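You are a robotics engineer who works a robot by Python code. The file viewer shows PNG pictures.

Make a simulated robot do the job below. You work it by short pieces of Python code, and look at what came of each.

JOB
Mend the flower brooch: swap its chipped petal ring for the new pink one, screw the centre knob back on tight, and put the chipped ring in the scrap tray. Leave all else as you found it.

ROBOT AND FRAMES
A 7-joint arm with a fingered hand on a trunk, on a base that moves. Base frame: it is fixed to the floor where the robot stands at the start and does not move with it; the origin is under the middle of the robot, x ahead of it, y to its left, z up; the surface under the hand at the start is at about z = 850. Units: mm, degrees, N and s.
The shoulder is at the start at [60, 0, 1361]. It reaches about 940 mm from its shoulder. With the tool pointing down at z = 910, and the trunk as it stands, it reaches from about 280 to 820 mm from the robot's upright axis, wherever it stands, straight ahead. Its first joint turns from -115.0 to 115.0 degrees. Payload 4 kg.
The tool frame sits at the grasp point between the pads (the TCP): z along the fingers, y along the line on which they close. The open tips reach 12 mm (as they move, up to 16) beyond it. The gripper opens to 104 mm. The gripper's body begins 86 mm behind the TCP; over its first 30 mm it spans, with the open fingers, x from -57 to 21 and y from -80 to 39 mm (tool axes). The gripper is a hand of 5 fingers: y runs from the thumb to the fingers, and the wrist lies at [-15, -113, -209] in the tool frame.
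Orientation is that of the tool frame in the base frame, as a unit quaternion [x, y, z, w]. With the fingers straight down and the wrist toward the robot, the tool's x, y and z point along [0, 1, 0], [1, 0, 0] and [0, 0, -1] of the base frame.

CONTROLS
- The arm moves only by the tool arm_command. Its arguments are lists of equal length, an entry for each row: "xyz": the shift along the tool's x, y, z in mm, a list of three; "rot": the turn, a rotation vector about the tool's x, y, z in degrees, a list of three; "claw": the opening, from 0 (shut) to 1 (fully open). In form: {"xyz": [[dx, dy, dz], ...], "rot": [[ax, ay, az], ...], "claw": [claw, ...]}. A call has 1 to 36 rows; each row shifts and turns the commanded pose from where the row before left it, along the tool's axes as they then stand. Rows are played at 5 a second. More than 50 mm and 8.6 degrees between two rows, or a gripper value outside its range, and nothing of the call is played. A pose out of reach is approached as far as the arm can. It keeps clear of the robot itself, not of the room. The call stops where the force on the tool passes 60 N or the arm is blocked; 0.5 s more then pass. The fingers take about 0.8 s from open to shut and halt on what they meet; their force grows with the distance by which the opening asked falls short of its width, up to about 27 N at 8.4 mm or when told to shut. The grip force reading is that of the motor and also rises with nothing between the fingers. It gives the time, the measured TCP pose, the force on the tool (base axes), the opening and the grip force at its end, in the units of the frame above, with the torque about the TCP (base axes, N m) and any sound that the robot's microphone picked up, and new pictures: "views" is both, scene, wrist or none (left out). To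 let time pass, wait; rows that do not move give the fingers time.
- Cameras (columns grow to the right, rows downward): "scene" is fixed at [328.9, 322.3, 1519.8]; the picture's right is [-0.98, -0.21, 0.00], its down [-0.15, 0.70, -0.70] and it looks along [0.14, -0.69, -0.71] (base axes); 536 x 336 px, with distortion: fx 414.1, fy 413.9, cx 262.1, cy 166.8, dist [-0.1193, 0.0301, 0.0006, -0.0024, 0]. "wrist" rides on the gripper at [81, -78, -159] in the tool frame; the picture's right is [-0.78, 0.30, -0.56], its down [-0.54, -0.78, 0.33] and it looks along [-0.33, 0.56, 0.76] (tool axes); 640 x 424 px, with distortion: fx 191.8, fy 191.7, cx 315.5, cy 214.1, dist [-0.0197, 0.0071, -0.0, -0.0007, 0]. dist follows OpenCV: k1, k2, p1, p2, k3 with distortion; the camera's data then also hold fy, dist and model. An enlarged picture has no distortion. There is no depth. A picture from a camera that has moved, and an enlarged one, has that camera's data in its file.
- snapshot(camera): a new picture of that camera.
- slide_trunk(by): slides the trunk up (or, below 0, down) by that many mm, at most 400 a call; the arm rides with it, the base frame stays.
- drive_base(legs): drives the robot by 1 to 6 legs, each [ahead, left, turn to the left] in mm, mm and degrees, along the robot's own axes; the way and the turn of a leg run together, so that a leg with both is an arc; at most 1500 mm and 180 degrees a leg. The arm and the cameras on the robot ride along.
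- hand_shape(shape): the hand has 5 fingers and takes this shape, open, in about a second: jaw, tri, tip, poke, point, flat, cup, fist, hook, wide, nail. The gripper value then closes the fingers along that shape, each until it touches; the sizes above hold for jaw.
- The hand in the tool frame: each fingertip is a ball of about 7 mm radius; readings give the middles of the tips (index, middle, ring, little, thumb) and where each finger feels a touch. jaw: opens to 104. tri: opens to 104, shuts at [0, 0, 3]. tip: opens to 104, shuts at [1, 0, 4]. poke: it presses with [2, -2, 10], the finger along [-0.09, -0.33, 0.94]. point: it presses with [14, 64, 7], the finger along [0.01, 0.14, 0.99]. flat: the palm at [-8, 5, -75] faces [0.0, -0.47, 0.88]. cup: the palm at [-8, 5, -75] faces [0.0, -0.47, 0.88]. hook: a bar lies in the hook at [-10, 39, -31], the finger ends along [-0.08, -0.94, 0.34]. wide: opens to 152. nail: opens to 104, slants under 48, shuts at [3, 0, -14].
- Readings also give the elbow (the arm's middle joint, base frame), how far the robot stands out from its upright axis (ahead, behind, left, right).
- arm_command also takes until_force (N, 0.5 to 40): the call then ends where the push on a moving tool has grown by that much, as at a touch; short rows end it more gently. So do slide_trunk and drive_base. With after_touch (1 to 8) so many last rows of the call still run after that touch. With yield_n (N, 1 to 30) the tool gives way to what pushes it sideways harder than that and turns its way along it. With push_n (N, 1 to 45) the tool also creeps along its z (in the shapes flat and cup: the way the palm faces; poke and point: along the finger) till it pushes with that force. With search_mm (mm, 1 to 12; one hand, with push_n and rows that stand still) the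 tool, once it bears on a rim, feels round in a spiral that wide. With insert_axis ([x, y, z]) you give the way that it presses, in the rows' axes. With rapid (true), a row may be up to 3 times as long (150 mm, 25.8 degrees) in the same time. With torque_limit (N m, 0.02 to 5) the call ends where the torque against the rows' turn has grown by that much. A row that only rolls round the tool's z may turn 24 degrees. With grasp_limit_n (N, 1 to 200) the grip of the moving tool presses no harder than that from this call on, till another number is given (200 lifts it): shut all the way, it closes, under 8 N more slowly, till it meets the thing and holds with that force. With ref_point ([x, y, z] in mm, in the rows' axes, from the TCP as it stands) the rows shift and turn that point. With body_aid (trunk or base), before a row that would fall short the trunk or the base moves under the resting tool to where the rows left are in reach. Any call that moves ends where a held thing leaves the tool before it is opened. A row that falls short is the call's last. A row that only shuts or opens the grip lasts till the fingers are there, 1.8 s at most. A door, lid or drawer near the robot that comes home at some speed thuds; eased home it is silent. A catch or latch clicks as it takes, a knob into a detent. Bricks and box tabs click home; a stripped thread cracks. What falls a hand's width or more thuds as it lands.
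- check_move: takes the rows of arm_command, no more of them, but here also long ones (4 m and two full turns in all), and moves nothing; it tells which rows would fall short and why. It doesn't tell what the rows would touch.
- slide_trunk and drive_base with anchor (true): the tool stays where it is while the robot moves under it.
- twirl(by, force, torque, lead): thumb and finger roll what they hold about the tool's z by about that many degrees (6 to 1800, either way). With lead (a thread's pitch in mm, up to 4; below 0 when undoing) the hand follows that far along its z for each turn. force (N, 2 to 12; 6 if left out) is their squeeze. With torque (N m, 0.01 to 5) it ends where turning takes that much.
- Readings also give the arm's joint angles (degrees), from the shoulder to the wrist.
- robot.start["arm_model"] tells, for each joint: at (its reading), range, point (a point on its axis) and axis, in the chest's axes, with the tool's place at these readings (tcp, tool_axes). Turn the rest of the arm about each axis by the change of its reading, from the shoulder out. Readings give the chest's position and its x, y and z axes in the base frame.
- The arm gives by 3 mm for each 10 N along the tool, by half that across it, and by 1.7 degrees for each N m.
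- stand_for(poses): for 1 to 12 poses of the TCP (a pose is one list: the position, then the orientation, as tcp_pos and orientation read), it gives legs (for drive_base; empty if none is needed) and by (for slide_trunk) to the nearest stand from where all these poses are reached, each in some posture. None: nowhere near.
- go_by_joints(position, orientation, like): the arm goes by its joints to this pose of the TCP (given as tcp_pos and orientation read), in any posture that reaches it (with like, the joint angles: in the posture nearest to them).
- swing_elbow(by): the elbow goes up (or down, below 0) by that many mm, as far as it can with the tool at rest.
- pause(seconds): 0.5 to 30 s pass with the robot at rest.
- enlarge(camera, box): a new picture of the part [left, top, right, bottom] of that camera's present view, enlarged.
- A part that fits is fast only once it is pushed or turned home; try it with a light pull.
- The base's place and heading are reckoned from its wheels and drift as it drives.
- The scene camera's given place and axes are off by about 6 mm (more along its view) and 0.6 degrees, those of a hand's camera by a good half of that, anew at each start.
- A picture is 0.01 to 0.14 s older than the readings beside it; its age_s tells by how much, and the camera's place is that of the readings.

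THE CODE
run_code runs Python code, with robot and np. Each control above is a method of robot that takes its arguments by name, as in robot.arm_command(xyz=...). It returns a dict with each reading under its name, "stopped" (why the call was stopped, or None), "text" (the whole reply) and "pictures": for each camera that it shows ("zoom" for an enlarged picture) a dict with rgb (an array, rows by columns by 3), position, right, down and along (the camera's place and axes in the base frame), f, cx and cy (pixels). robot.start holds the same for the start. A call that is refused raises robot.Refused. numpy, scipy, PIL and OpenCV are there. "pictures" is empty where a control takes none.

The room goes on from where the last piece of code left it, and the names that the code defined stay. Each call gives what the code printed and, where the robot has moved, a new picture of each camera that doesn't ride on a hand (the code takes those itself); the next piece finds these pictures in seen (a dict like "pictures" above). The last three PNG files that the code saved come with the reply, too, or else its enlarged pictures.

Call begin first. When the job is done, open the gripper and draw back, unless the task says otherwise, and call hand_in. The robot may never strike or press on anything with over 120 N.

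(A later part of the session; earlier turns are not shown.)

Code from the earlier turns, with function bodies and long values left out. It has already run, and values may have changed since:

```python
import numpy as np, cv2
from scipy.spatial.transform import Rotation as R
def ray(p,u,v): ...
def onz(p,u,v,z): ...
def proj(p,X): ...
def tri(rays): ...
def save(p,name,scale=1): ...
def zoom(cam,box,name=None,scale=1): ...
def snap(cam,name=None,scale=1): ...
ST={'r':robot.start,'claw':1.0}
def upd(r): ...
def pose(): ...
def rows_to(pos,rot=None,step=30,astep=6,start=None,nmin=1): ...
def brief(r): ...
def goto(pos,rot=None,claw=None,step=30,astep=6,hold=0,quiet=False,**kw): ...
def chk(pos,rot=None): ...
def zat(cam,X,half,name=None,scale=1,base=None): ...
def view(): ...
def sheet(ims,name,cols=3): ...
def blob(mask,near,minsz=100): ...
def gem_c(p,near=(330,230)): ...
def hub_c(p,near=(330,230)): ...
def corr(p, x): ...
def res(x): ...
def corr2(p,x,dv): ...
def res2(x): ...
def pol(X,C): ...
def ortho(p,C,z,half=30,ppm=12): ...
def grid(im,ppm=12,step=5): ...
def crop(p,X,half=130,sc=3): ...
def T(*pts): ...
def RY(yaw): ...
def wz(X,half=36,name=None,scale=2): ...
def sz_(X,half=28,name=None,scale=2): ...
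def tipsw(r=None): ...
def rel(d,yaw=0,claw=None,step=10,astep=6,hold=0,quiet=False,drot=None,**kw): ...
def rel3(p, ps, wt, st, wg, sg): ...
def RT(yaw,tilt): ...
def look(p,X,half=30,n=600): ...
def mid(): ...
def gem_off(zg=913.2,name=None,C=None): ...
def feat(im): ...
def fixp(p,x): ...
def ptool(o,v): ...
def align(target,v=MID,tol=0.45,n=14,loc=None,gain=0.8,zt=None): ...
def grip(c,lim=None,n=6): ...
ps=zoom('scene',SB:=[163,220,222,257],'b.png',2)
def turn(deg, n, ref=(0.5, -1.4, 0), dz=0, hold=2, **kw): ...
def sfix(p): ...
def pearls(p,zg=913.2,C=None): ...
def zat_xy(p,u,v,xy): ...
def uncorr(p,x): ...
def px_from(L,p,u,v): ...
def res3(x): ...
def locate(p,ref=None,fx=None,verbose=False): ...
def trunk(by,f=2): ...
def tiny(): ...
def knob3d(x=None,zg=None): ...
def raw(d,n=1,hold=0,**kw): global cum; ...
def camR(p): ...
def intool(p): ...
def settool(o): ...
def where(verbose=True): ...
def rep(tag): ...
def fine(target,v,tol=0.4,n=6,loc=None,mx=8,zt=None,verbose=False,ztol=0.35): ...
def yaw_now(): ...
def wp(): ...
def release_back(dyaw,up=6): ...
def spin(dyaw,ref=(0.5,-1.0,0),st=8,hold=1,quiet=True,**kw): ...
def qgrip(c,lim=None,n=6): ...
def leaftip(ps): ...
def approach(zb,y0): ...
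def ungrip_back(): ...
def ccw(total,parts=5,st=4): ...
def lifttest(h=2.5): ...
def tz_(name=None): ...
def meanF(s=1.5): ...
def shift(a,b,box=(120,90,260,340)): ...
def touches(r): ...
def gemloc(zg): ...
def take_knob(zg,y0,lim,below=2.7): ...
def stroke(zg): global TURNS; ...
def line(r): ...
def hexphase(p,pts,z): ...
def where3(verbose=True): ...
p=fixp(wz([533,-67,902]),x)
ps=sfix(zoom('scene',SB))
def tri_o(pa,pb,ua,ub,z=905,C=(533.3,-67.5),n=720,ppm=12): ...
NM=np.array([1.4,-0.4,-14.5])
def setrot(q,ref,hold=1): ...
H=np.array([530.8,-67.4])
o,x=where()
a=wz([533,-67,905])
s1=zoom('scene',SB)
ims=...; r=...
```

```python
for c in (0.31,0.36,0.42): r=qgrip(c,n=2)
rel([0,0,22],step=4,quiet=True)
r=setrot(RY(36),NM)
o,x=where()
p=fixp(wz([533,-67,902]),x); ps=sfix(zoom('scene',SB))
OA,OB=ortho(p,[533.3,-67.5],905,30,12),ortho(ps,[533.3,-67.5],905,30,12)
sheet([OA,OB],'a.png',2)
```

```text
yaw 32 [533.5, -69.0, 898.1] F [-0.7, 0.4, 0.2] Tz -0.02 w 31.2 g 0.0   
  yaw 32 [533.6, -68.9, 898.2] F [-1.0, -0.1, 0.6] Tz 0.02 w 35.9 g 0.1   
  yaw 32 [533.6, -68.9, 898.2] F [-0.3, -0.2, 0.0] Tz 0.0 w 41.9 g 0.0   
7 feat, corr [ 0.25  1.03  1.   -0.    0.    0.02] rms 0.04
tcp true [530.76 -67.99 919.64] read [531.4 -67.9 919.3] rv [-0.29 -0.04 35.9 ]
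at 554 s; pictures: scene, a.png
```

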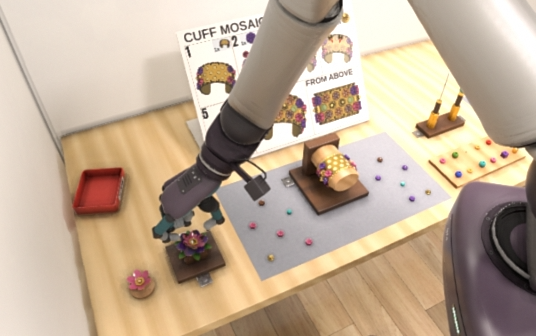

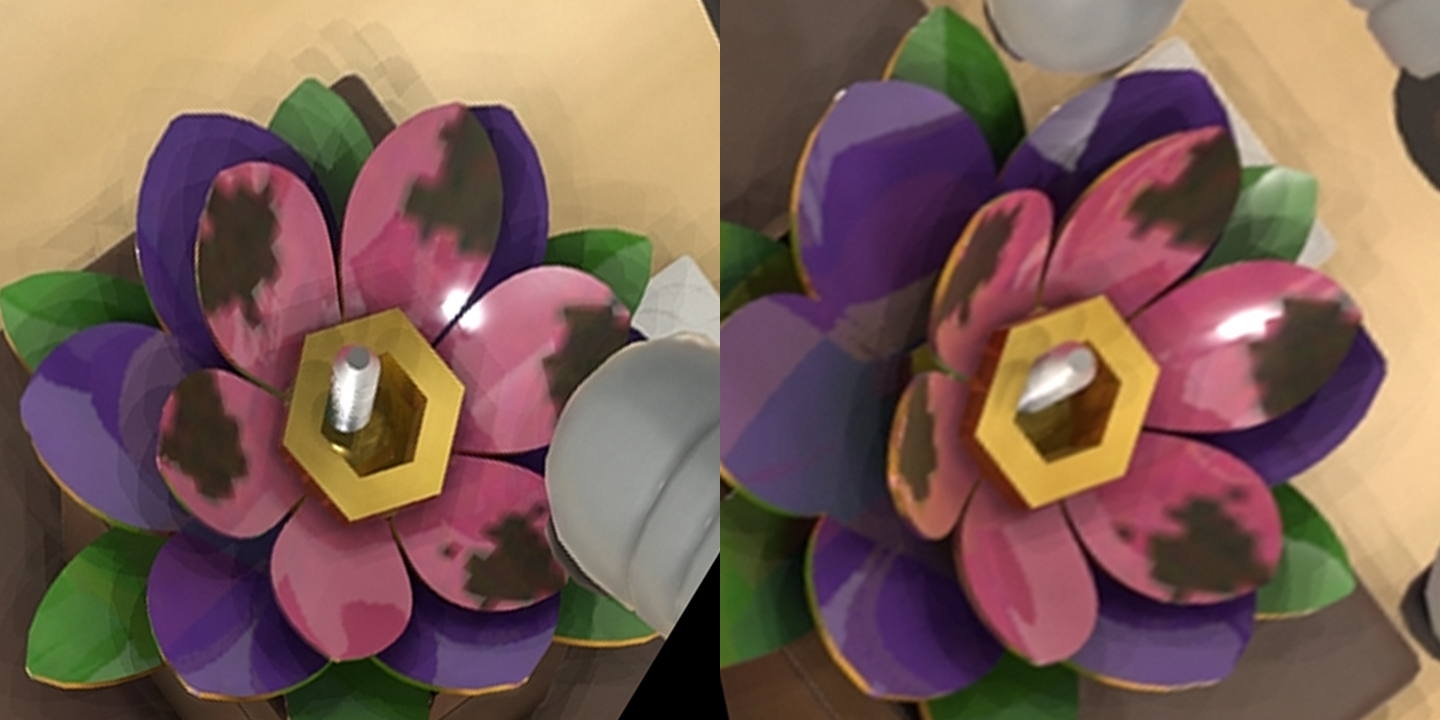

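```python
TP=[]
for n,ua,ub in [('45',(224,168),(995,195)),('-15',(458,102),(1222,128)),('-75',(627,310),(1358,310)),('105',(158,452),(892,462)),('165',(338,661),(1042,664)),('225',(562,590),(1262,588)),('hub',(374,414),(1066,402))]:
    X,e=tri_o(p,ps,ua,(ub[0]-720,ub[1])); print(n,X,pol(X,np.array([533.3,-67.5,0])),np.round(e,2)); TP.append(X)
TP=np.array(TP[:6]); c=TP.mean(0); n_=np.linalg.svd(TP-c)[2][2]; n_*=np.sign(n_[2]); print(c,n_,np.degrees(np.arccos(n_[2])),np.degrees(np.arctan2(n_[1],n_[0])))
```

```text
45 [544.24 -55.94 912.04] [ 15.92  46.57 912.04] [0.24 0.24]
-15 [549.84 -74.78 911.71] [ 18.07 -23.74 911.71] [0.3 0.3]
-75 [536.77 -89.62 906.33] [ 22.39 -81.09 906.33] [0.24 0.24]
105 [524.13 -50.62 907.21] [ 19.21 118.51 907.21] [0.1 0.1]
165 [508.83 -65.79 903.05] [ 24.53 176.01 903.05] [0.33 0.33]
225 [515.45 -84.88 901.97] [  24.91 -135.75  901.97] [0.28 0.28]
hub [531.34 -69.19 900.67] [   2.59 -139.3   900.67] [0.14 0.14]
[529.88 -70.27 907.05] [-0.23 -0.1   0.97] 14.565279196306612 -156.30412945549705
at 554 s; pictures: none, as the robot has not moved
```

```python
rel([0,0,22],quiet=True)
r=upd(robot.hand_shape(shape='tip')); ST['claw']=1.0
qgrip(0.15,n=7)
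S=np.array([533.2,-67.45]); RMID=np.array([0.3,-0.3,3.5])
r=setrot(RY(46),RMID)
o,x=fine(S,RMID,n=4,zt=922)
r=rel([0,0,-13],step=0.5,until_force=1.5,quiet=True); line(r)
print(meanF(1)); o,x=where(); print(ptool(o,RMID))
a=wz([533,-67,905]); s1=zoom('scene',SB); sheet([a['rgb'],s1['rgb']],'a.png',2)
```

```text
yaw 36 [531.7, -69.4, 940.8] F [-0.2, -0.6, 1.4] Tz 0.0 w 15.7 g 0.0   
fine: 4 err [ 0.17 -0.72  0.61] at [533.03 -66.73 921.39]
stop: stopped in row 16: the force on the tool changed by as much as was asked; the commanded pose now lies on the row's line, as far along as the tool got | pos [534.1, -66.3, 918.1] rv [ 0.08  0.08 46.1 ] F [1.1, 0.8, 0.3] T [0.02, -0.03, 0.02] w 13.1 g 0.1
    touch: [[-0.5, 15.9, 11.8], -, -, -, -]
    joints allow a turn about the tool's z of: [260.0, -280.0]
    stopped in row 16: the force on the tool changed by as much as was asked; the commanded pose now lies on the row's line, as far along as the tool got
  yaw 46 [534.1, -66.3, 918.1] F [1.1, 0.8, 0.3] Tz 0.02 w 13.1 g 0.1 stopped in row 16: the force on the tool changed by as much as was asked; the commanded pose now lies on the row's line, as far along as the tool got [[-0.5, 15.9, 11.8], None] 
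[0.7  0.6  0.51]
8 feat, corr [-1.64  0.16  0.95  0.    0.01  0.14] rms 0.09
tcp true [534.52 -66.67 918.47] read [535.5 -67.8 917.8] rv [ 0.19  0.1  46.24]
[534.09 -66.68 914.97]
at 568 s; pictures: scene, a.png
```

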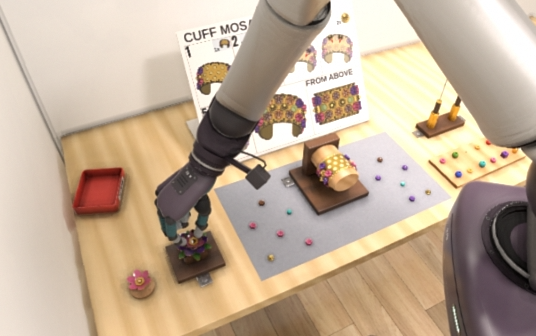

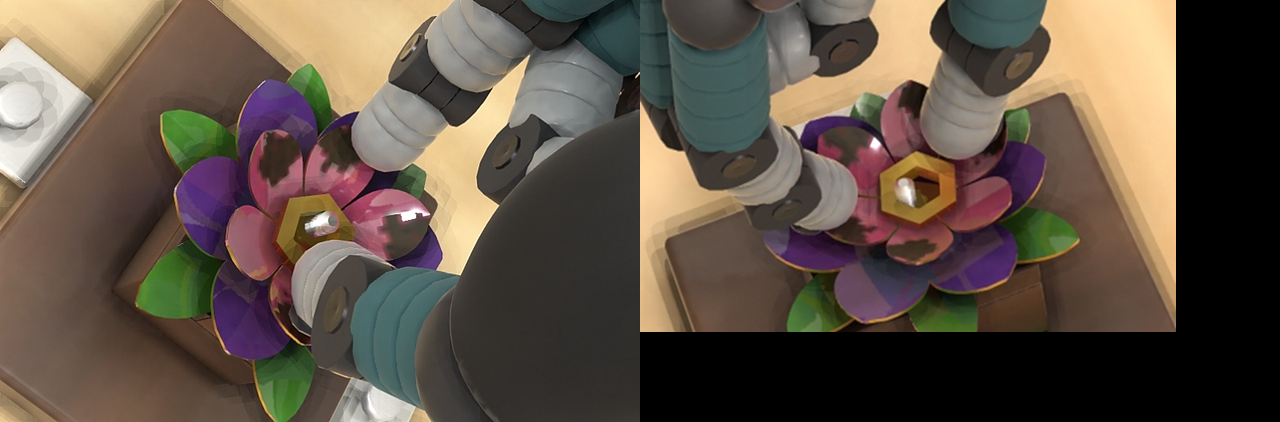

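```python
rel([0,0,7],quiet=True,step=3)
qgrip(0.07,n=3)
o,x=fine(S+[-0.5,-0.5],RMID,n=4)
a0=wz([533,-67,905]); s0=zoom('scene',SB)
r=rel([0,0,906-ptool(o,RMID)[2]],step=0.5,until_force=1.5,quiet=True); line(r)
print(meanF(1)); o,x=where(); print(ptool(o,RMID))
a=wz([533,-67,905]); s1=zoom('scene',SB); sheet([a0['rgb'],s0['rgb'],a['rgb'],s1['rgb']],'a.png',2)
```

```text
yaw 46 [533.8, -68.0, 924.6] F [-0.2, 0.1, -0.1] Tz -0.01 w 8.4 g 0.1   
fine: 2 err [-0.04  0.29  0.  ] at [532.74 -68.24 921.68]
stop: stopped in row 27: the force on the tool changed by as much as was asked; the commanded pose now lies on the row's line, as far along as the tool got | pos [533.9, -68.6, 913.3] rv [ 0.08  0.08 46.1 ] F [-0.3, 0.4, 0.1] T [0.0, -0.01, 0.02] w 7.8 g 0.0
    touch: [[4.4, 12.7, 11.8], -, -, -, [-6.0, -13.2, 10.1]]
    joints allow a turn about the tool's z of: [260.0, -280.0]
    stopped in row 27: the force on the tool changed by as much as was asked; the commanded pose now lies on the row's line, as far along as the tool got
  yaw 46 [533.9, -68.6, 913.3] F [-0.3, 0.4, 0.1] Tz 0.02 w 7.8 g 0.0 stopped in row 27: the force on the tool changed by as much as was asked; the commanded pose now lies on the row's line, as far along as the tool got [[4.4, 12.7, 11.8], [-6.0, -13.2, 10.1]] 
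[-0.35  0.09  1.5 ]
8 feat, corr [-0.46  0.3   0.32 -0.03  0.01  0.12] rms 0.09
tcp true [532.66 -68.49 914.37] read [533.9 -68.7 913.8] rv [ 0.2   0.07 46.28]
[532.22 -68.49 910.87]
at 579 s; pictures: scene, a.png
```

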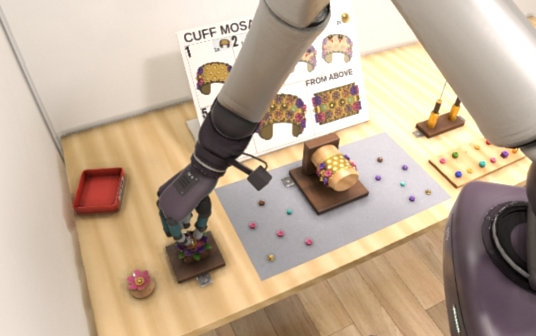

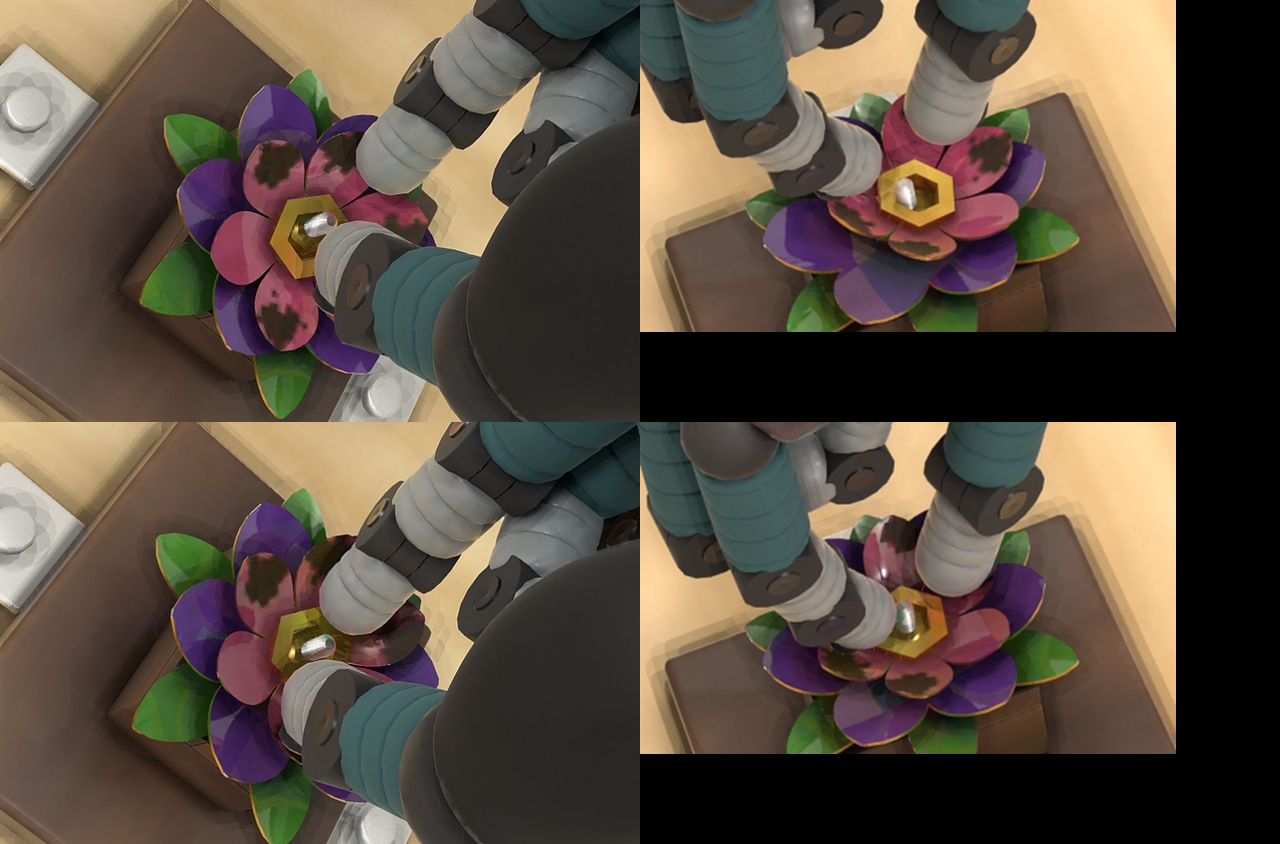

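```python
ims=[]
for i in range(6):
    r=spin(4,ref=(0.3,0.3,0),st=2,hold=2); line(r)
    ims.append(zoom('scene',SB)['rgb'])
    if touches(r)==[None,None]: break
r=rel([0,0,12],step=3,quiet=True)
r=setrot(RY(36),RMID)
o,x=where()
p=fixp(wz([533,-67,902]),x); ps=sfix(zoom('scene',SB))
sheet([grid(ortho(p,S,898.2,30,12)),grid(ortho(ps,S,898.2,30,12))],'a.png',2)
```

```text
yaw 50 [533.1, -70.1, 912.5] F [-0.1, -0.1, -0.3] Tz 0.01 w 8.3 g 0.0   
8 feat, corr [-0.46  0.62  0.41 -0.02  0.02 -0.03] rms 0.04
tcp true [533.08 -68.75 925.74] read [534.3 -69.2 925.2] rv [ 0.1  -0.4  36.09]
at 583 s; pictures: scene, a.png
```

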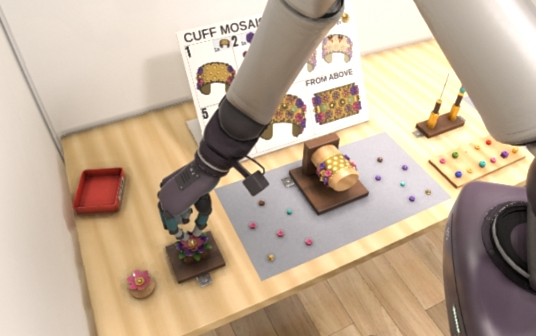

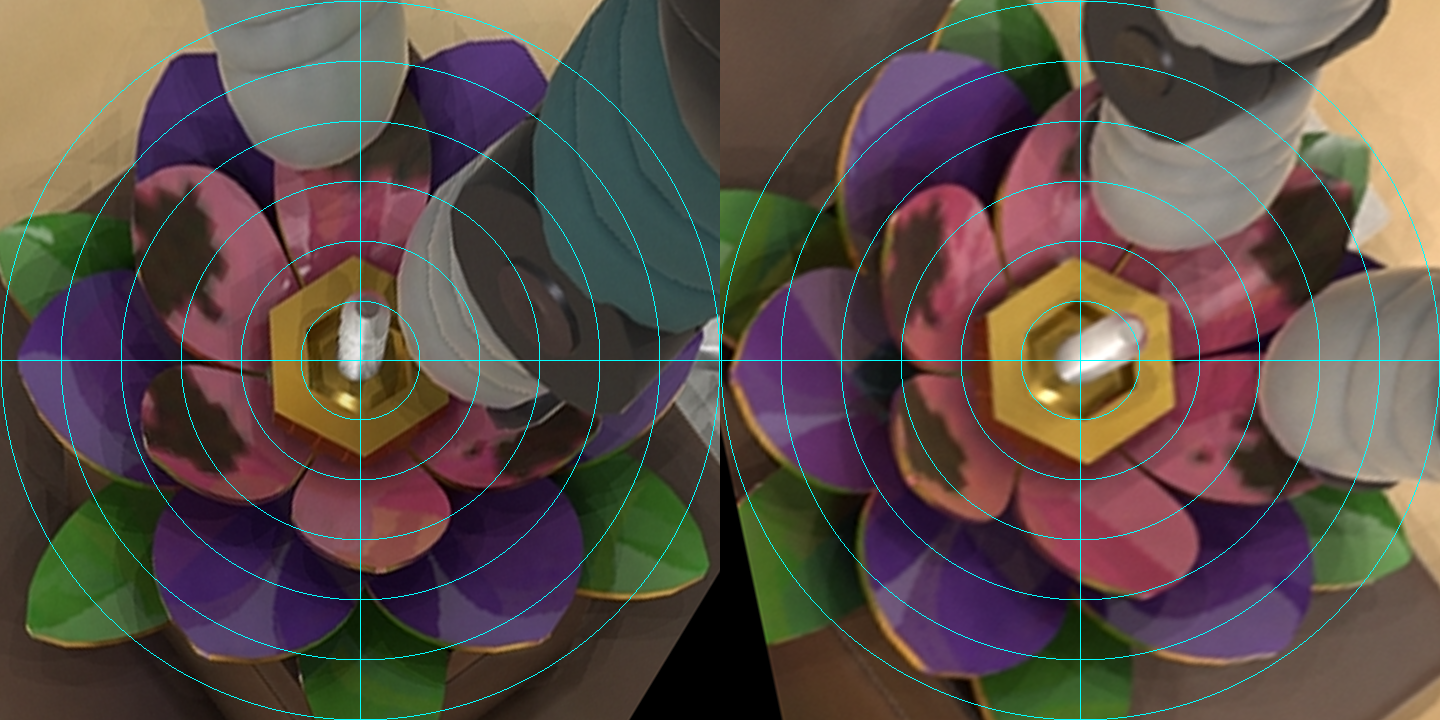

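```python
rel([0,0,15],quiet=True)
r=upd(robot.hand_shape(shape='nail')); ST['claw']=1.0
qgrip(0.3,n=7); qgrip(0.40,n=4)
r=setrot(RY(3.3),NM)
r=rel([0,0,-28],step=7,until_force=2,quiet=True); line(r)
S=np.array([533.25,-67.5]); NM=np.array([1.7,-0.3,-14.4])
o,x=fine(S,NM,n=4,loc=where3,zt=918)
r=rel([0,0,910.2-ptool(o,NM)[2]],step=1,until_force=1.5,quiet=True); line(r)
o,x=fine(S,NM,n=4,loc=where3,zt=910.2)
a=wz([533,-67,905]); s1=zoom('scene',SB); sheet([a['rgb'],s1['rgb']],'a.png',2)
```

```text
yaw 36 [534.3, -68.5, 939.8] F [0.8, 0.5, 1.1] Tz 0.0 w 31.5 g 0.1   
  yaw 36 [534.3, -68.5, 939.8] F [0.0, -0.2, 0.0] Tz 0.01 w 41.7 g 0.0   
  yaw 3 [533.0, -69.0, 913.3] F [0.8, 0.7, 0.0] Tz 0.01 w 41.7 g 0.0   
fine: 2 err [-0.13  0.03 -0.33] at [533.38 -67.53 918.33]
  yaw 3 [534.9, -69.6, 896.0] F [-0.1, 0.0, 1.4] Tz 0.02 w 41.7 g 0.0   
fine: 0 err [-0.04 -0.08  0.  ] at [533.29 -67.42 910.2 ]
at 596 s; pictures: scene, a.png
```

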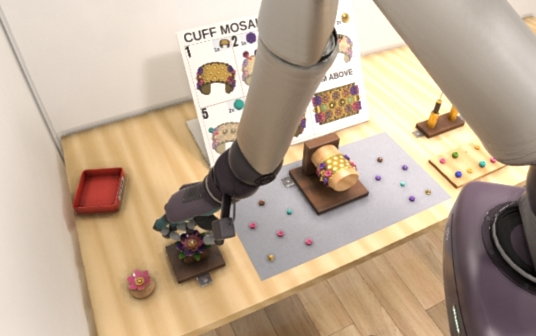

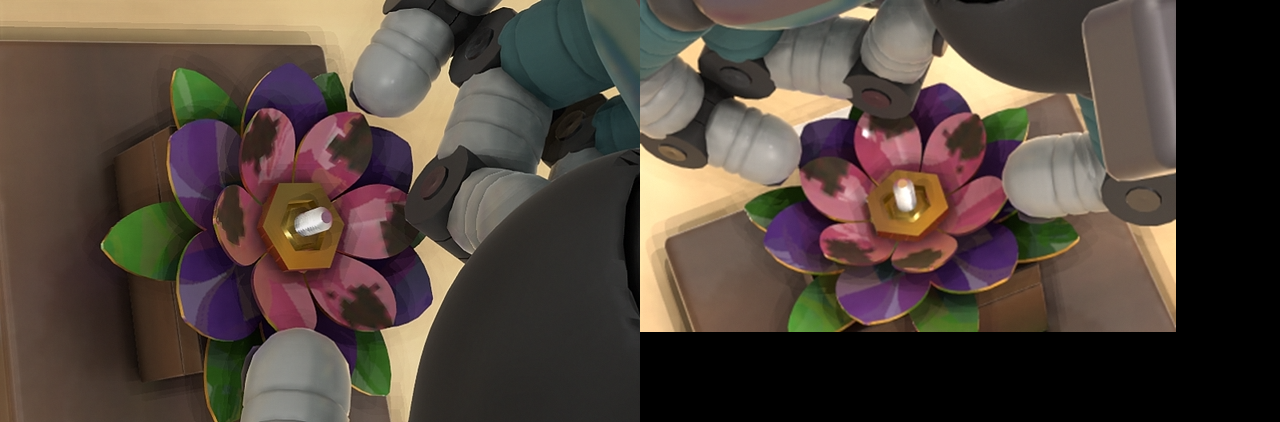

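```python
ims=[]
for c in (0.365,0.33,0.295,0.26):
    r=qgrip(c,3,n=3); print('     ',r['fingertips'][0],r['fingertips'][4]); ims+=[wz([533,-67,905])['rgb'],zoom('scene',SB)['rgb']]
    if all(t is not None for t in touches(r)) and r['grip_force']>1.5: break
sheet(ims[-4:],'a.png',2)
```

```text
yaw 3 [535.0, -69.5, 896.2] F [-0.2, 0.6, -0.1] Tz 0.03 w 37.6 g 0.1   
      [1.6, 26.0, -14.0] [1.4, -25.2, -15.3]
  yaw 3 [533.9, -69.1, 897.2] F [-0.5, -0.1, 1.7] Tz -0.01 w 36.3 g 3.0  [[1.6, 21.2, -8.1], [1.4, -19.7, -9.0]] 
      [2.2, 24.8, -13.9] [1.6, -26.2, -15.4]
at 598 s; pictures: scene, a.png
```

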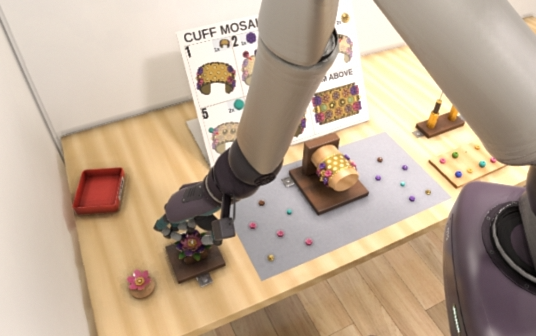

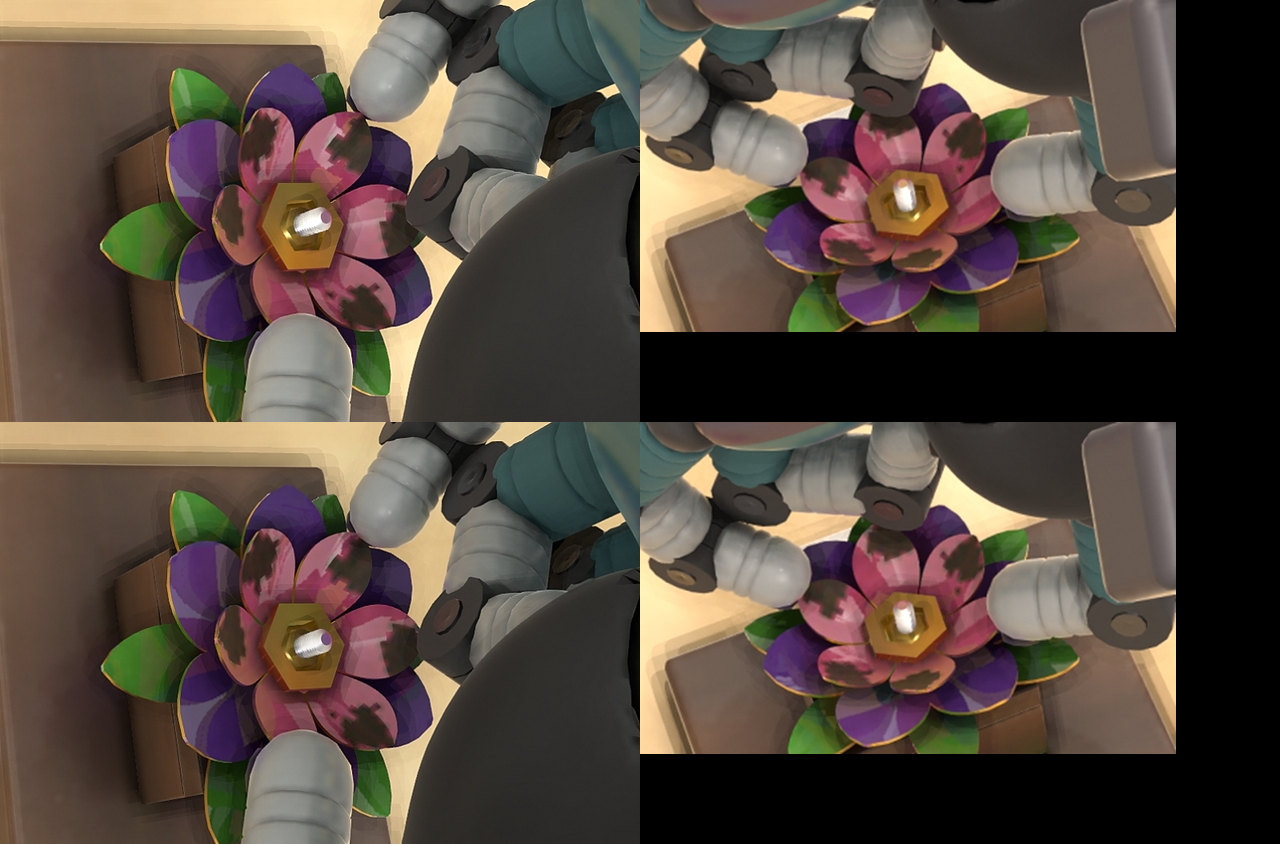

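```python
r=qgrip(0.15,3,n=4); print('     ',r['fingertips'][0],r['fingertips'][4])
ims=[]
for h in (1.5,1.5,3):
    r=rel([0,0,h],step=0.5,hold=1,quiet=True); line(r); print('     ',r['fingertips'][0],r['fingertips'][4]); ims+=[wz([533,-67,905])['rgb'],zoom('scene',SB)['rgb']]
    if r['stopped']: break
sheet(ims[-4:],'a.png',2)
```

```text
yaw 3 [533.9, -69.1, 897.2] F [-1.0, 0.0, 1.2] Tz 0.01 w 36.3 g 2.8  [[1.4, 21.1, -8.3], [1.9, -20.3, -10.0]] 
      [2.2, 24.8, -13.9] [1.6, -26.2, -15.4]
  yaw 3 [534.4, -69.9, 896.7] F [-1.0, 0.7, -1.0] Tz 0.04 w 36.0 g 3.0  [[0.9, 20.5, -7.6], [2.4, -20.1, -8.6]] 
      [2.2, 24.8, -13.9] [1.6, -26.2, -15.4]
  yaw 3 [534.3, -70.3, 900.2] F [0.2, -0.2, -0.7] Tz 0.0 w 36.0 g 2.5  [[1.1, 20.8, -8.2], [2.5, -19.8, -8.2]] 
      [2.2, 24.8, -13.9] [1.6, -26.2, -15.4]
  yaw 3 [534.8, -69.0, 902.6] F [0.1, -0.3, -0.4] Tz -0.02 w 36.0 g 3.6  [[1.1, 20.9, -7.8], [2.6, -20.4, -7.9]] 
      [2.2, 24.8, -13.9] [1.6, -26.2, -15.4]
at 603 s; pictures: scene, a.png
```

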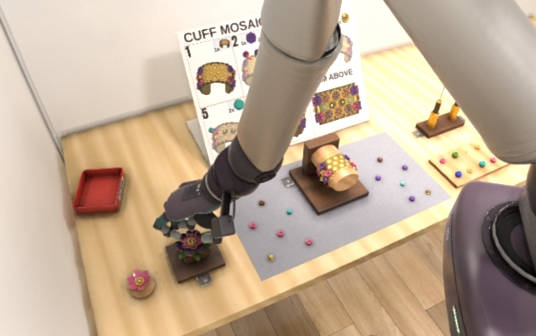

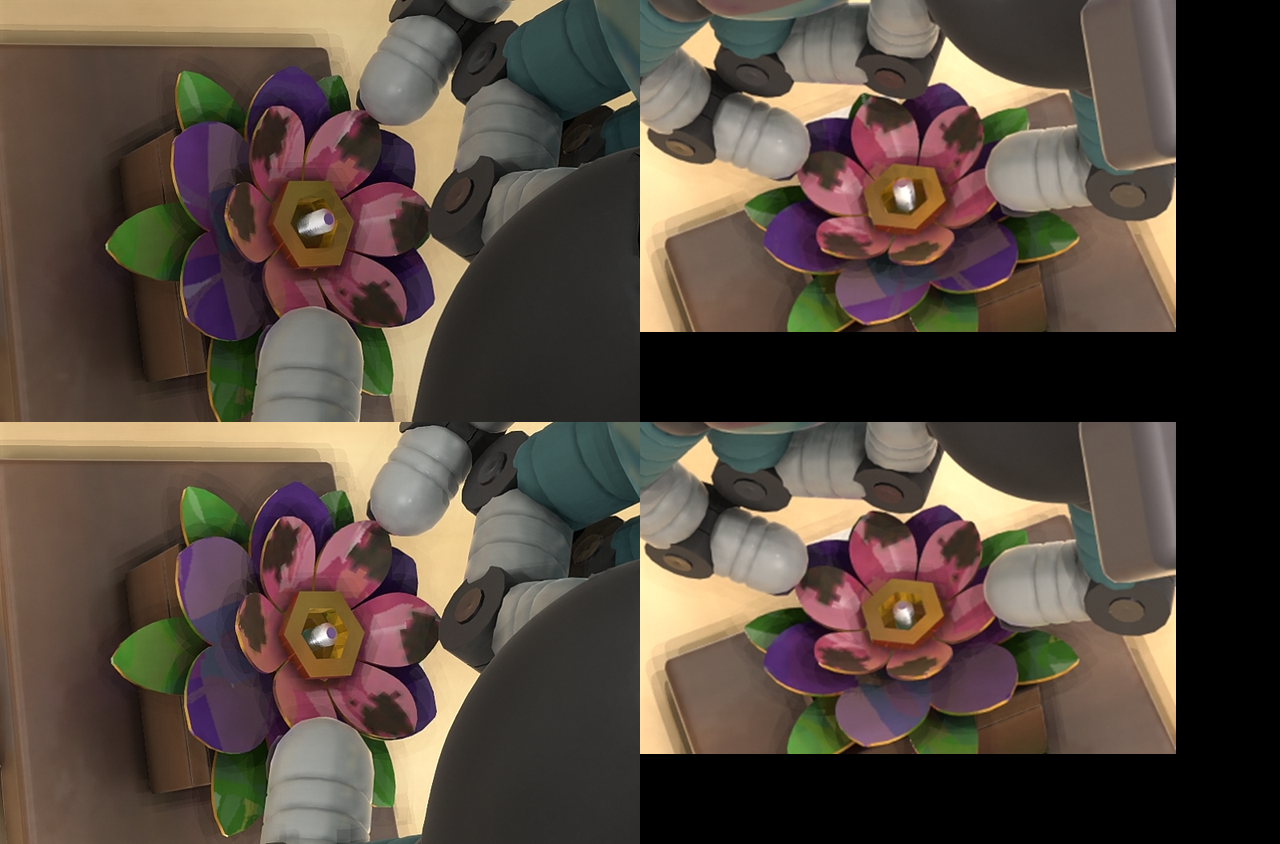

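```python
r=rel([0,0,8],step=1.0,quiet=True); line(r)
r=rel([0,0,42],step=4,hold=1,quiet=True); line(r)
o,x=where3()
p=fixp(wz([533,-67,900]),x); ps=sfix(zoom('scene',SB))
sheet([grid(ortho(p,S,894,20,18),18),grid(ortho(ps,S,894,20,18),18)],'a.png',2)
st=sfix(zoom('scene',[55,150,145,225],'b.png',2))
w=snap('wrist','c.png',2)
```

```text
yaw 3 [533.5, -68.8, 909.9] F [0.2, -0.2, -1.0] Tz -0.02 w 36.0 g 2.7  [[0.6, 20.9, -8.1], [1.5, -20.1, -8.2]] 
  yaw 3 [535.3, -69.5, 951.7] F [1.0, 0.2, 0.2] Tz -0.02 w 36.0 g 2.9  [[1.0, 21.3, -7.8], [2.3, -20.0, -8.4]] 
8 feat, corr [-0.76 -0.93  0.07 -0.01 -0.03 -0.05] rms 0.04
tcp true [533.65 -69.45 950.9 ] read [535.3 -69.5 951.7] rv [0.15 0.08 3.17]
at 607 s; pictures: scene, a.png, b.png, c.png
```

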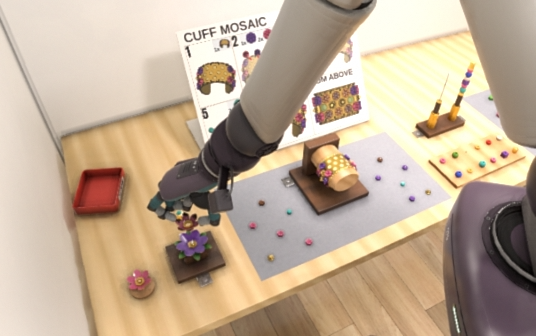

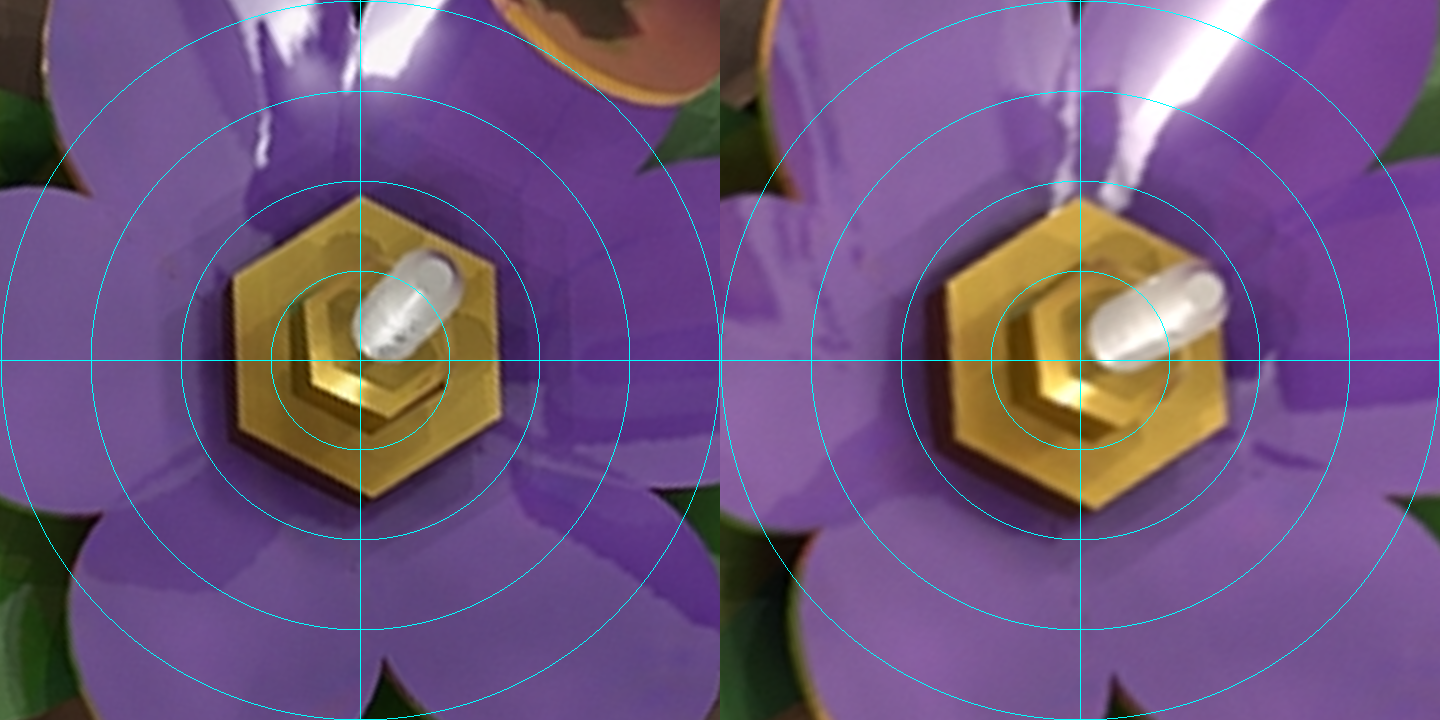

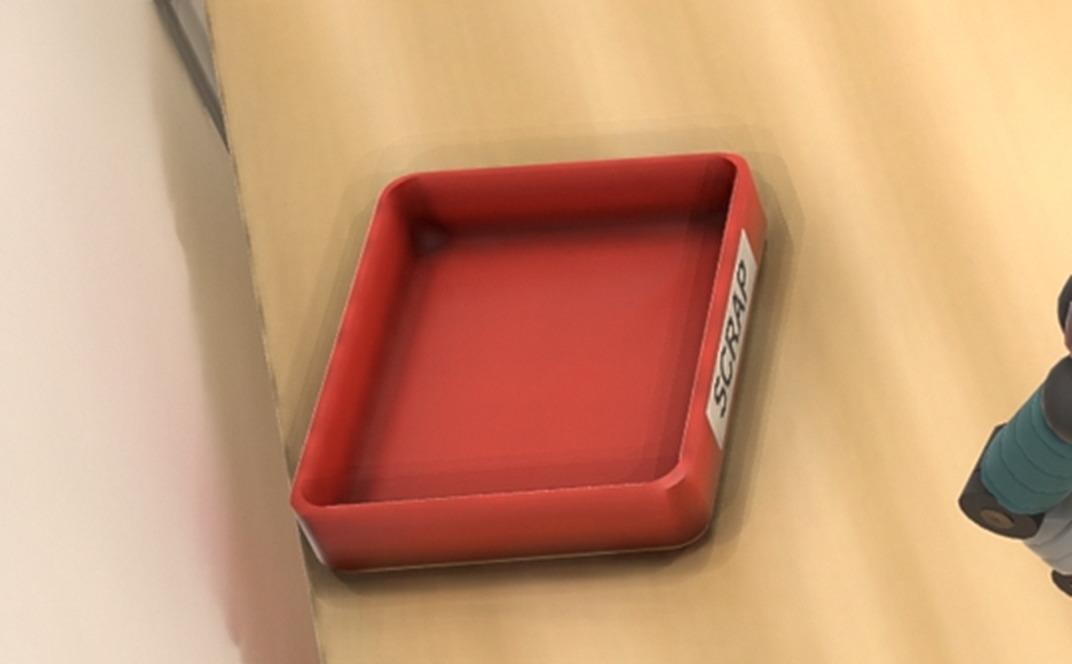

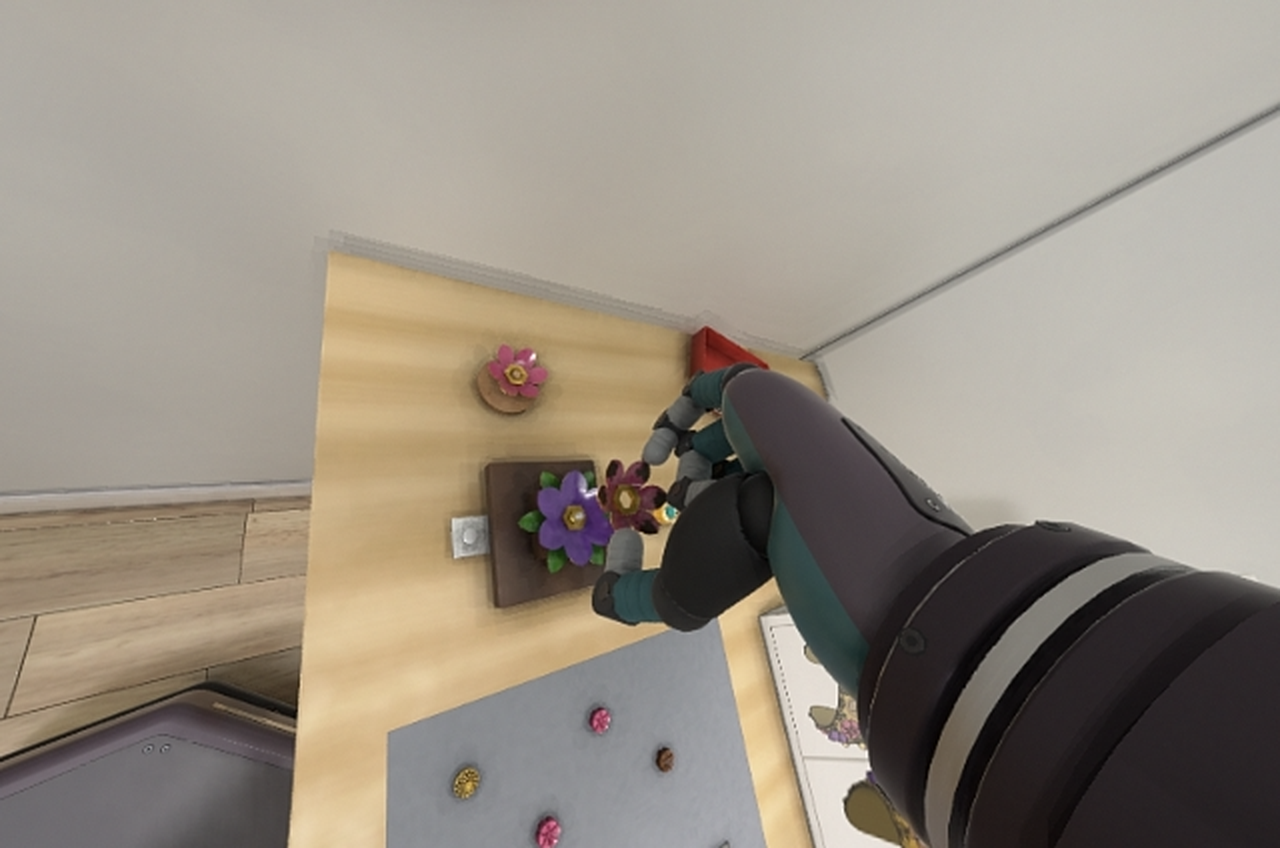

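```python
b0=onz(st,335/2,570/2,850); b1=onz(st,700/2,545/2,850); print('bottom',b0,b1, 'rim z',zat_xy(st,305/2,513/2,b0[:2]),zat_xy(st,680/2,488/2,b1[:2]))
for z in (874,):
    C=np.array([onz(st,u/2,v/2,z) for u,v in [(390,178),(745,152),(688,482),(290,510)]]); print(C,C.mean(0))
    print([ (round(np.linalg.norm(C[i]-C[i-1])),round(np.degrees(np.arctan2(*(C[i]-C[i-1])[1::-1])))) for i in range(4)])
print('edge',onz(st,207/2,5/2,850),onz(st,320/2,655/2,850))
TC=C.mean(0)
for yaw in (3,-10):
    chk([TC[0],TC[1],950],RY(yaw)); chk([TC[0],TC[1],860],RY(yaw))
```

```text
bottom [ 808.76 -110.61  850.  ] [ 726.9  -135.61  850.  ] rim z [ 808.74 -110.63  871.67] [ 726.41 -136.04  871.26]
[[ 842.91 -212.65  874.  ]
 [ 758.45 -239.98  874.  ]
 [ 723.7  -136.2   874.  ]
 [ 810.91 -109.18  874.  ]] [ 783.99 -174.5   874.  ]
[(108, -73), (89, -162), (109, 109), (91, 17)]
edge [ 945.71 -282.79  850.  ] [799.24 -87.12 850.  ]
every row is in reach
fingertips at the last pose, as now bent (base frame): [[808.0, -171.0, 965.0], [779.0, -183.0, 1004.0], [778.0, -199.0, 1012.0], [778.0, -212.0, 1017.0], [757.0, -174.0, 966.0]]
every row is in reach
fingertips at the last pose, as now bent (base frame): [[808.0, -172.0, 875.0], [779.0, -184.0, 914.0], [778.0, -200.0, 922.0], [777.0, -212.0, 927.0], [757.0, -174.0, 876.0]]
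every row is in reach
fingertips at the last pose, as now bent (base frame): [[807.0, -177.0, 965.0], [777.0, -182.0, 1004.0], [772.0, -198.0, 1012.0], [769.0, -209.0, 1017.0], [757.0, -168.0, 966.0]]
every row is in reach
fingertips at the last pose, as now bent (base frame): [[808.0, -177.0, 875.0], [777.0, -183.0, 914.0], [772.0, -198.0, 922.0], [769.0, -210.0, 927.0], [757.0, -168.0, 876.0]]
at 607 s; pictures: scene
```

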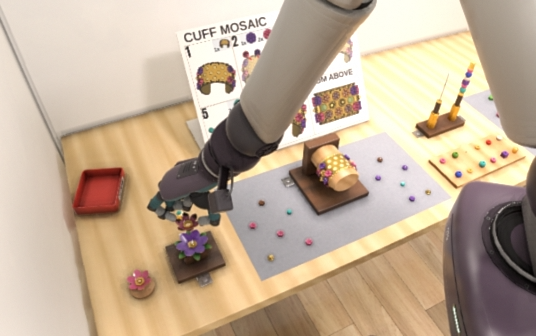

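```python
r=goto([660,-120,955],RY(-10),step=10,astep=3,until_force=5,quiet=True); line(r)
r=goto([783,-176,935],RY(-22),step=10,astep=3,until_force=5,quiet=True); line(r); print(r['joint angles'],r['elbow'])
r=goto([783,-176,885],RY(-22),step=6,until_force=2,quiet=True,hold=1); line(r)
a=wz([783,-176,870],half=70); s1=zoom('scene',[55,150,145,225]); sheet([a['rgb'],s1['rgb']],'a.png',2)
sheet([grid(ortho(a,ST['r']['tcp_pos'],872,75,5),5,25)],'b.png',1)
```

```text
yaw -10 [659.3, -120.9, 954.1] F [0.0, 0.2, -0.4] Tz -0.03 w 36.0 g 3.5  [[0.5, 21.5, -8.2], [2.2, -20.2, -8.3]] 
  yaw -22 [783.4, -175.8, 936.4] F [0.3, -0.4, 0.5] Tz 0.01 w 36.0 g 3.1  [[0.6, 21.1, -7.6], [2.2, -20.1, -7.9]] 
[23.9, 73.0, 24.1, 51.5, -52.9, 26.6, 39.6] [367.2, -135.8, 1323.3]
  yaw -22 [782.9, -175.3, 885.2] F [0.0, -0.7, 0.3] Tz -0.05 w 36.0 g 3.4  [[1.1, 20.3, -7.5], [1.6, -19.7, -8.2]]
at 622 s; pictures: scene, a.png, b.png
```

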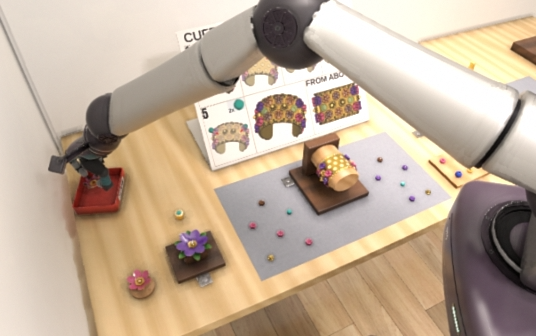

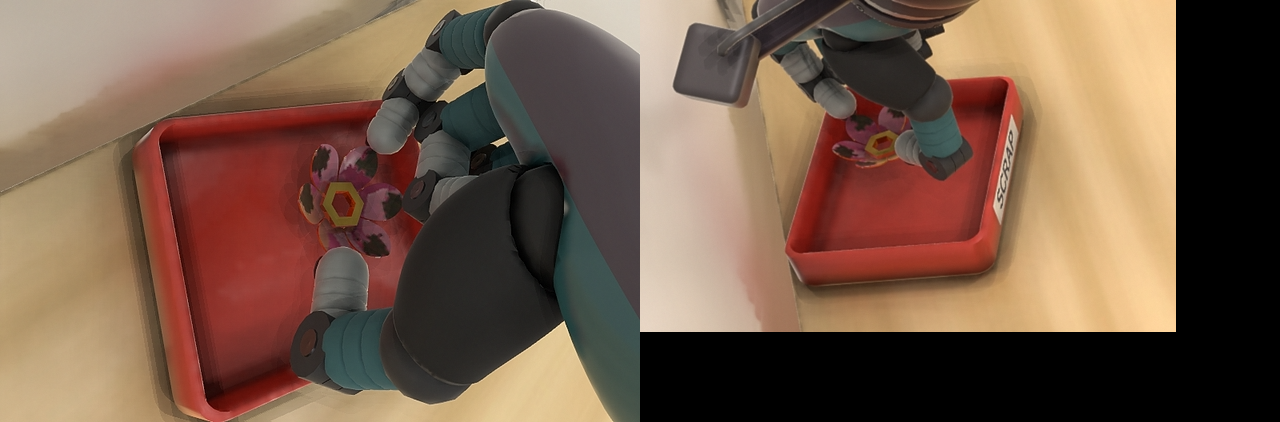

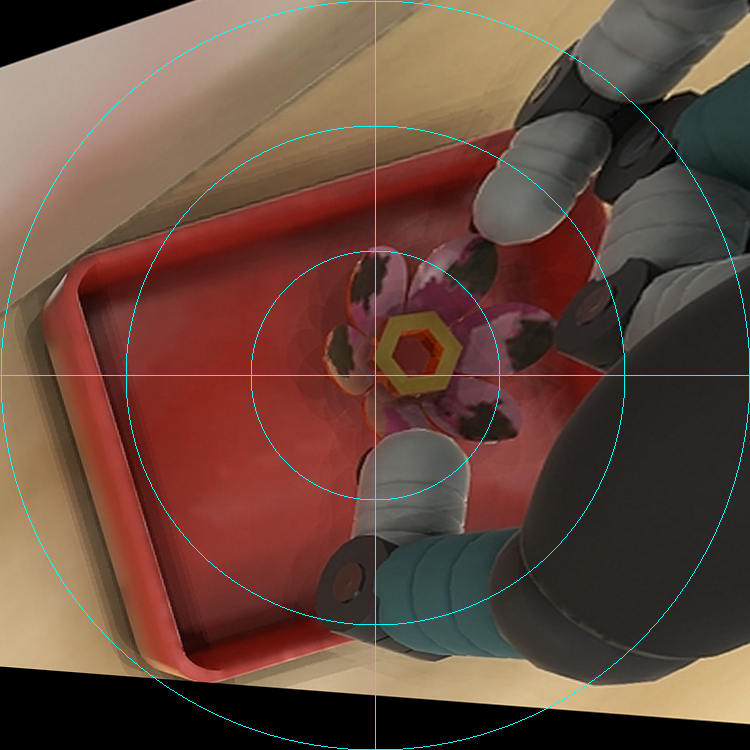

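```python
rel([-5,-1.5,-12],step=3,until_force=2,quiet=True)
r=rel([0,0,859-ST['r']['tcp_pos'][2]],step=0.8,until_force=1.5,quiet=True); line(r); print(r['text'])
a=wz([778,-177,865],half=60); s1=zoom('scene',[55,150,145,225]); sheet([a['rgb'],s1['rgb']],'a.png',2)
```

```text
stop: stopped in row 18: the force on the tool changed by as much as was asked; the commanded pose now lies on the row's line, as far along as the tool got | pos [777.6, -176.3, 861.3] rv [ -0.33   0.33 -22.27] F [0.0, -0.4, 0.5] T [0.05, 0.06, -0.01] w 36.0 g 3.0
    touch: [[0.3, 21.1, -7.6], -, -, -, [1.7, -20.0, -8.3]]
    joints allow a turn about the tool's z of: [50.0, -50.0]
    stopped in row 18: the force on the tool changed by as much as was asked; the commanded pose now lies on the row's line, as far along as the tool got
  yaw -22 [777.6, -176.3, 861.3] F [0.0, -0.4, 0.5] Tz -0.01 w 36.0 g 3.0 stopped in row 18: the force on the tool changed by as much as was asked; the commanded pose now lies on the row's line, as far along as the tool got [[0.3, 21.1, -7.6], [1.7, -20.0, -8.3]] 
t: 628.0
tcp_pos: [777.6, -176.3, 861.3]
orientation: [0.83, 0.557, -0.004, 0.0]
contact_force: [0.0, -0.4, 0.5]
wrist_torque: [0.05, 0.06, -0.01]
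width: 36.0
grip_force: 3.0
shape: nail
fingertips: [[2.2, 24.8, -13.9], [-9.4, -4.3, -52.4], [-24.9, -5.9, -59.9], [-37.3, -7.5, -66.5], [1.6, -26.2, -15.4]]
touch: [[0.3, 21.1, -7.6], -, -, -, [1.7, -20.0, -8.3]]
joint angles: [21.2, 80.7, 18.7, 47.7, -53.6, 21.8, 43.3]
elbow: [382.0, -123.6, 1277.2]
joints allow a turn about the tool's z of: [50.0, -50.0]
trunk travel left (down, up): [-800.0, 190.0]
robot x, y, heading: [-0.3, 1.2, -0.0]
stands out: [842.0, 276.0, 276.0, 276.0]
chest position: [2.0, -1.5, 1219.1]
chest axes: [[1.0, 0.0, -0.0023], [0.0, 1.0, 0.0], [0.0023, 0.0, 1.0]]
stopped in row 18: the force on the tool changed by as much as was asked; the commanded pose now lies on the row's line, as far along as the tool got
at 628 s; pictures: scene, a.png
```

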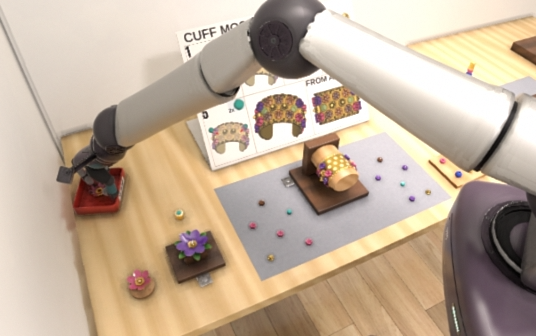

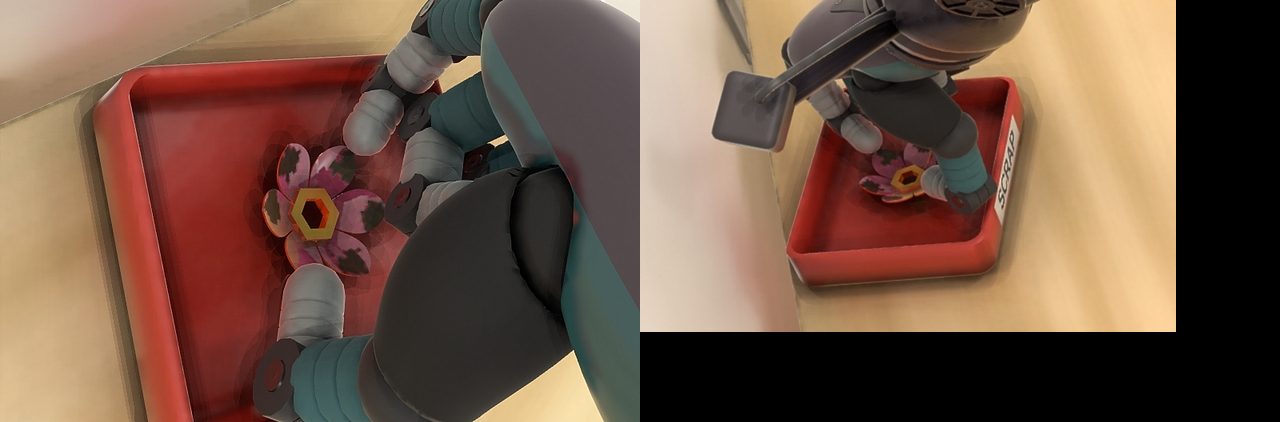

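```python
rel([0,0,1.5],quiet=True)
r=qgrip(0.41,n=6)
a=wz([778,-177,865],half=60)
r=rel([0,0,25],step=3,quiet=True); line(r)
r=rel([0,0,55],step=10,quiet=True); line(r)
r=goto([660,-100,950],RY(5),step=15,astep=4,quiet=True); line(r)
s1=zoom('scene',[55,150,145,225]); sheet([a['rgb'],s1['rgb']],'a.png',2)
```

```text
yaw -22 [777.3, -175.7, 862.9] F [-0.1, 0.2, 0.7] Tz 0.02 w 42.1 g 0.1   
  yaw -22 [778.3, -175.9, 887.9] F [-0.9, 0.2, 0.0] Tz 0.0 w 42.1 g 0.0   
  yaw -22 [777.1, -177.1, 942.7] F [-0.3, 0.9, -0.3] Tz 0.0 w 42.1 g 0.0   
  yaw 5 [660.5, -99.5, 951.3] F [0.1, -0.6, 0.6] Tz 0.03 w 42.1 g 0.1
at 636 s; pictures: scene, a.png
```

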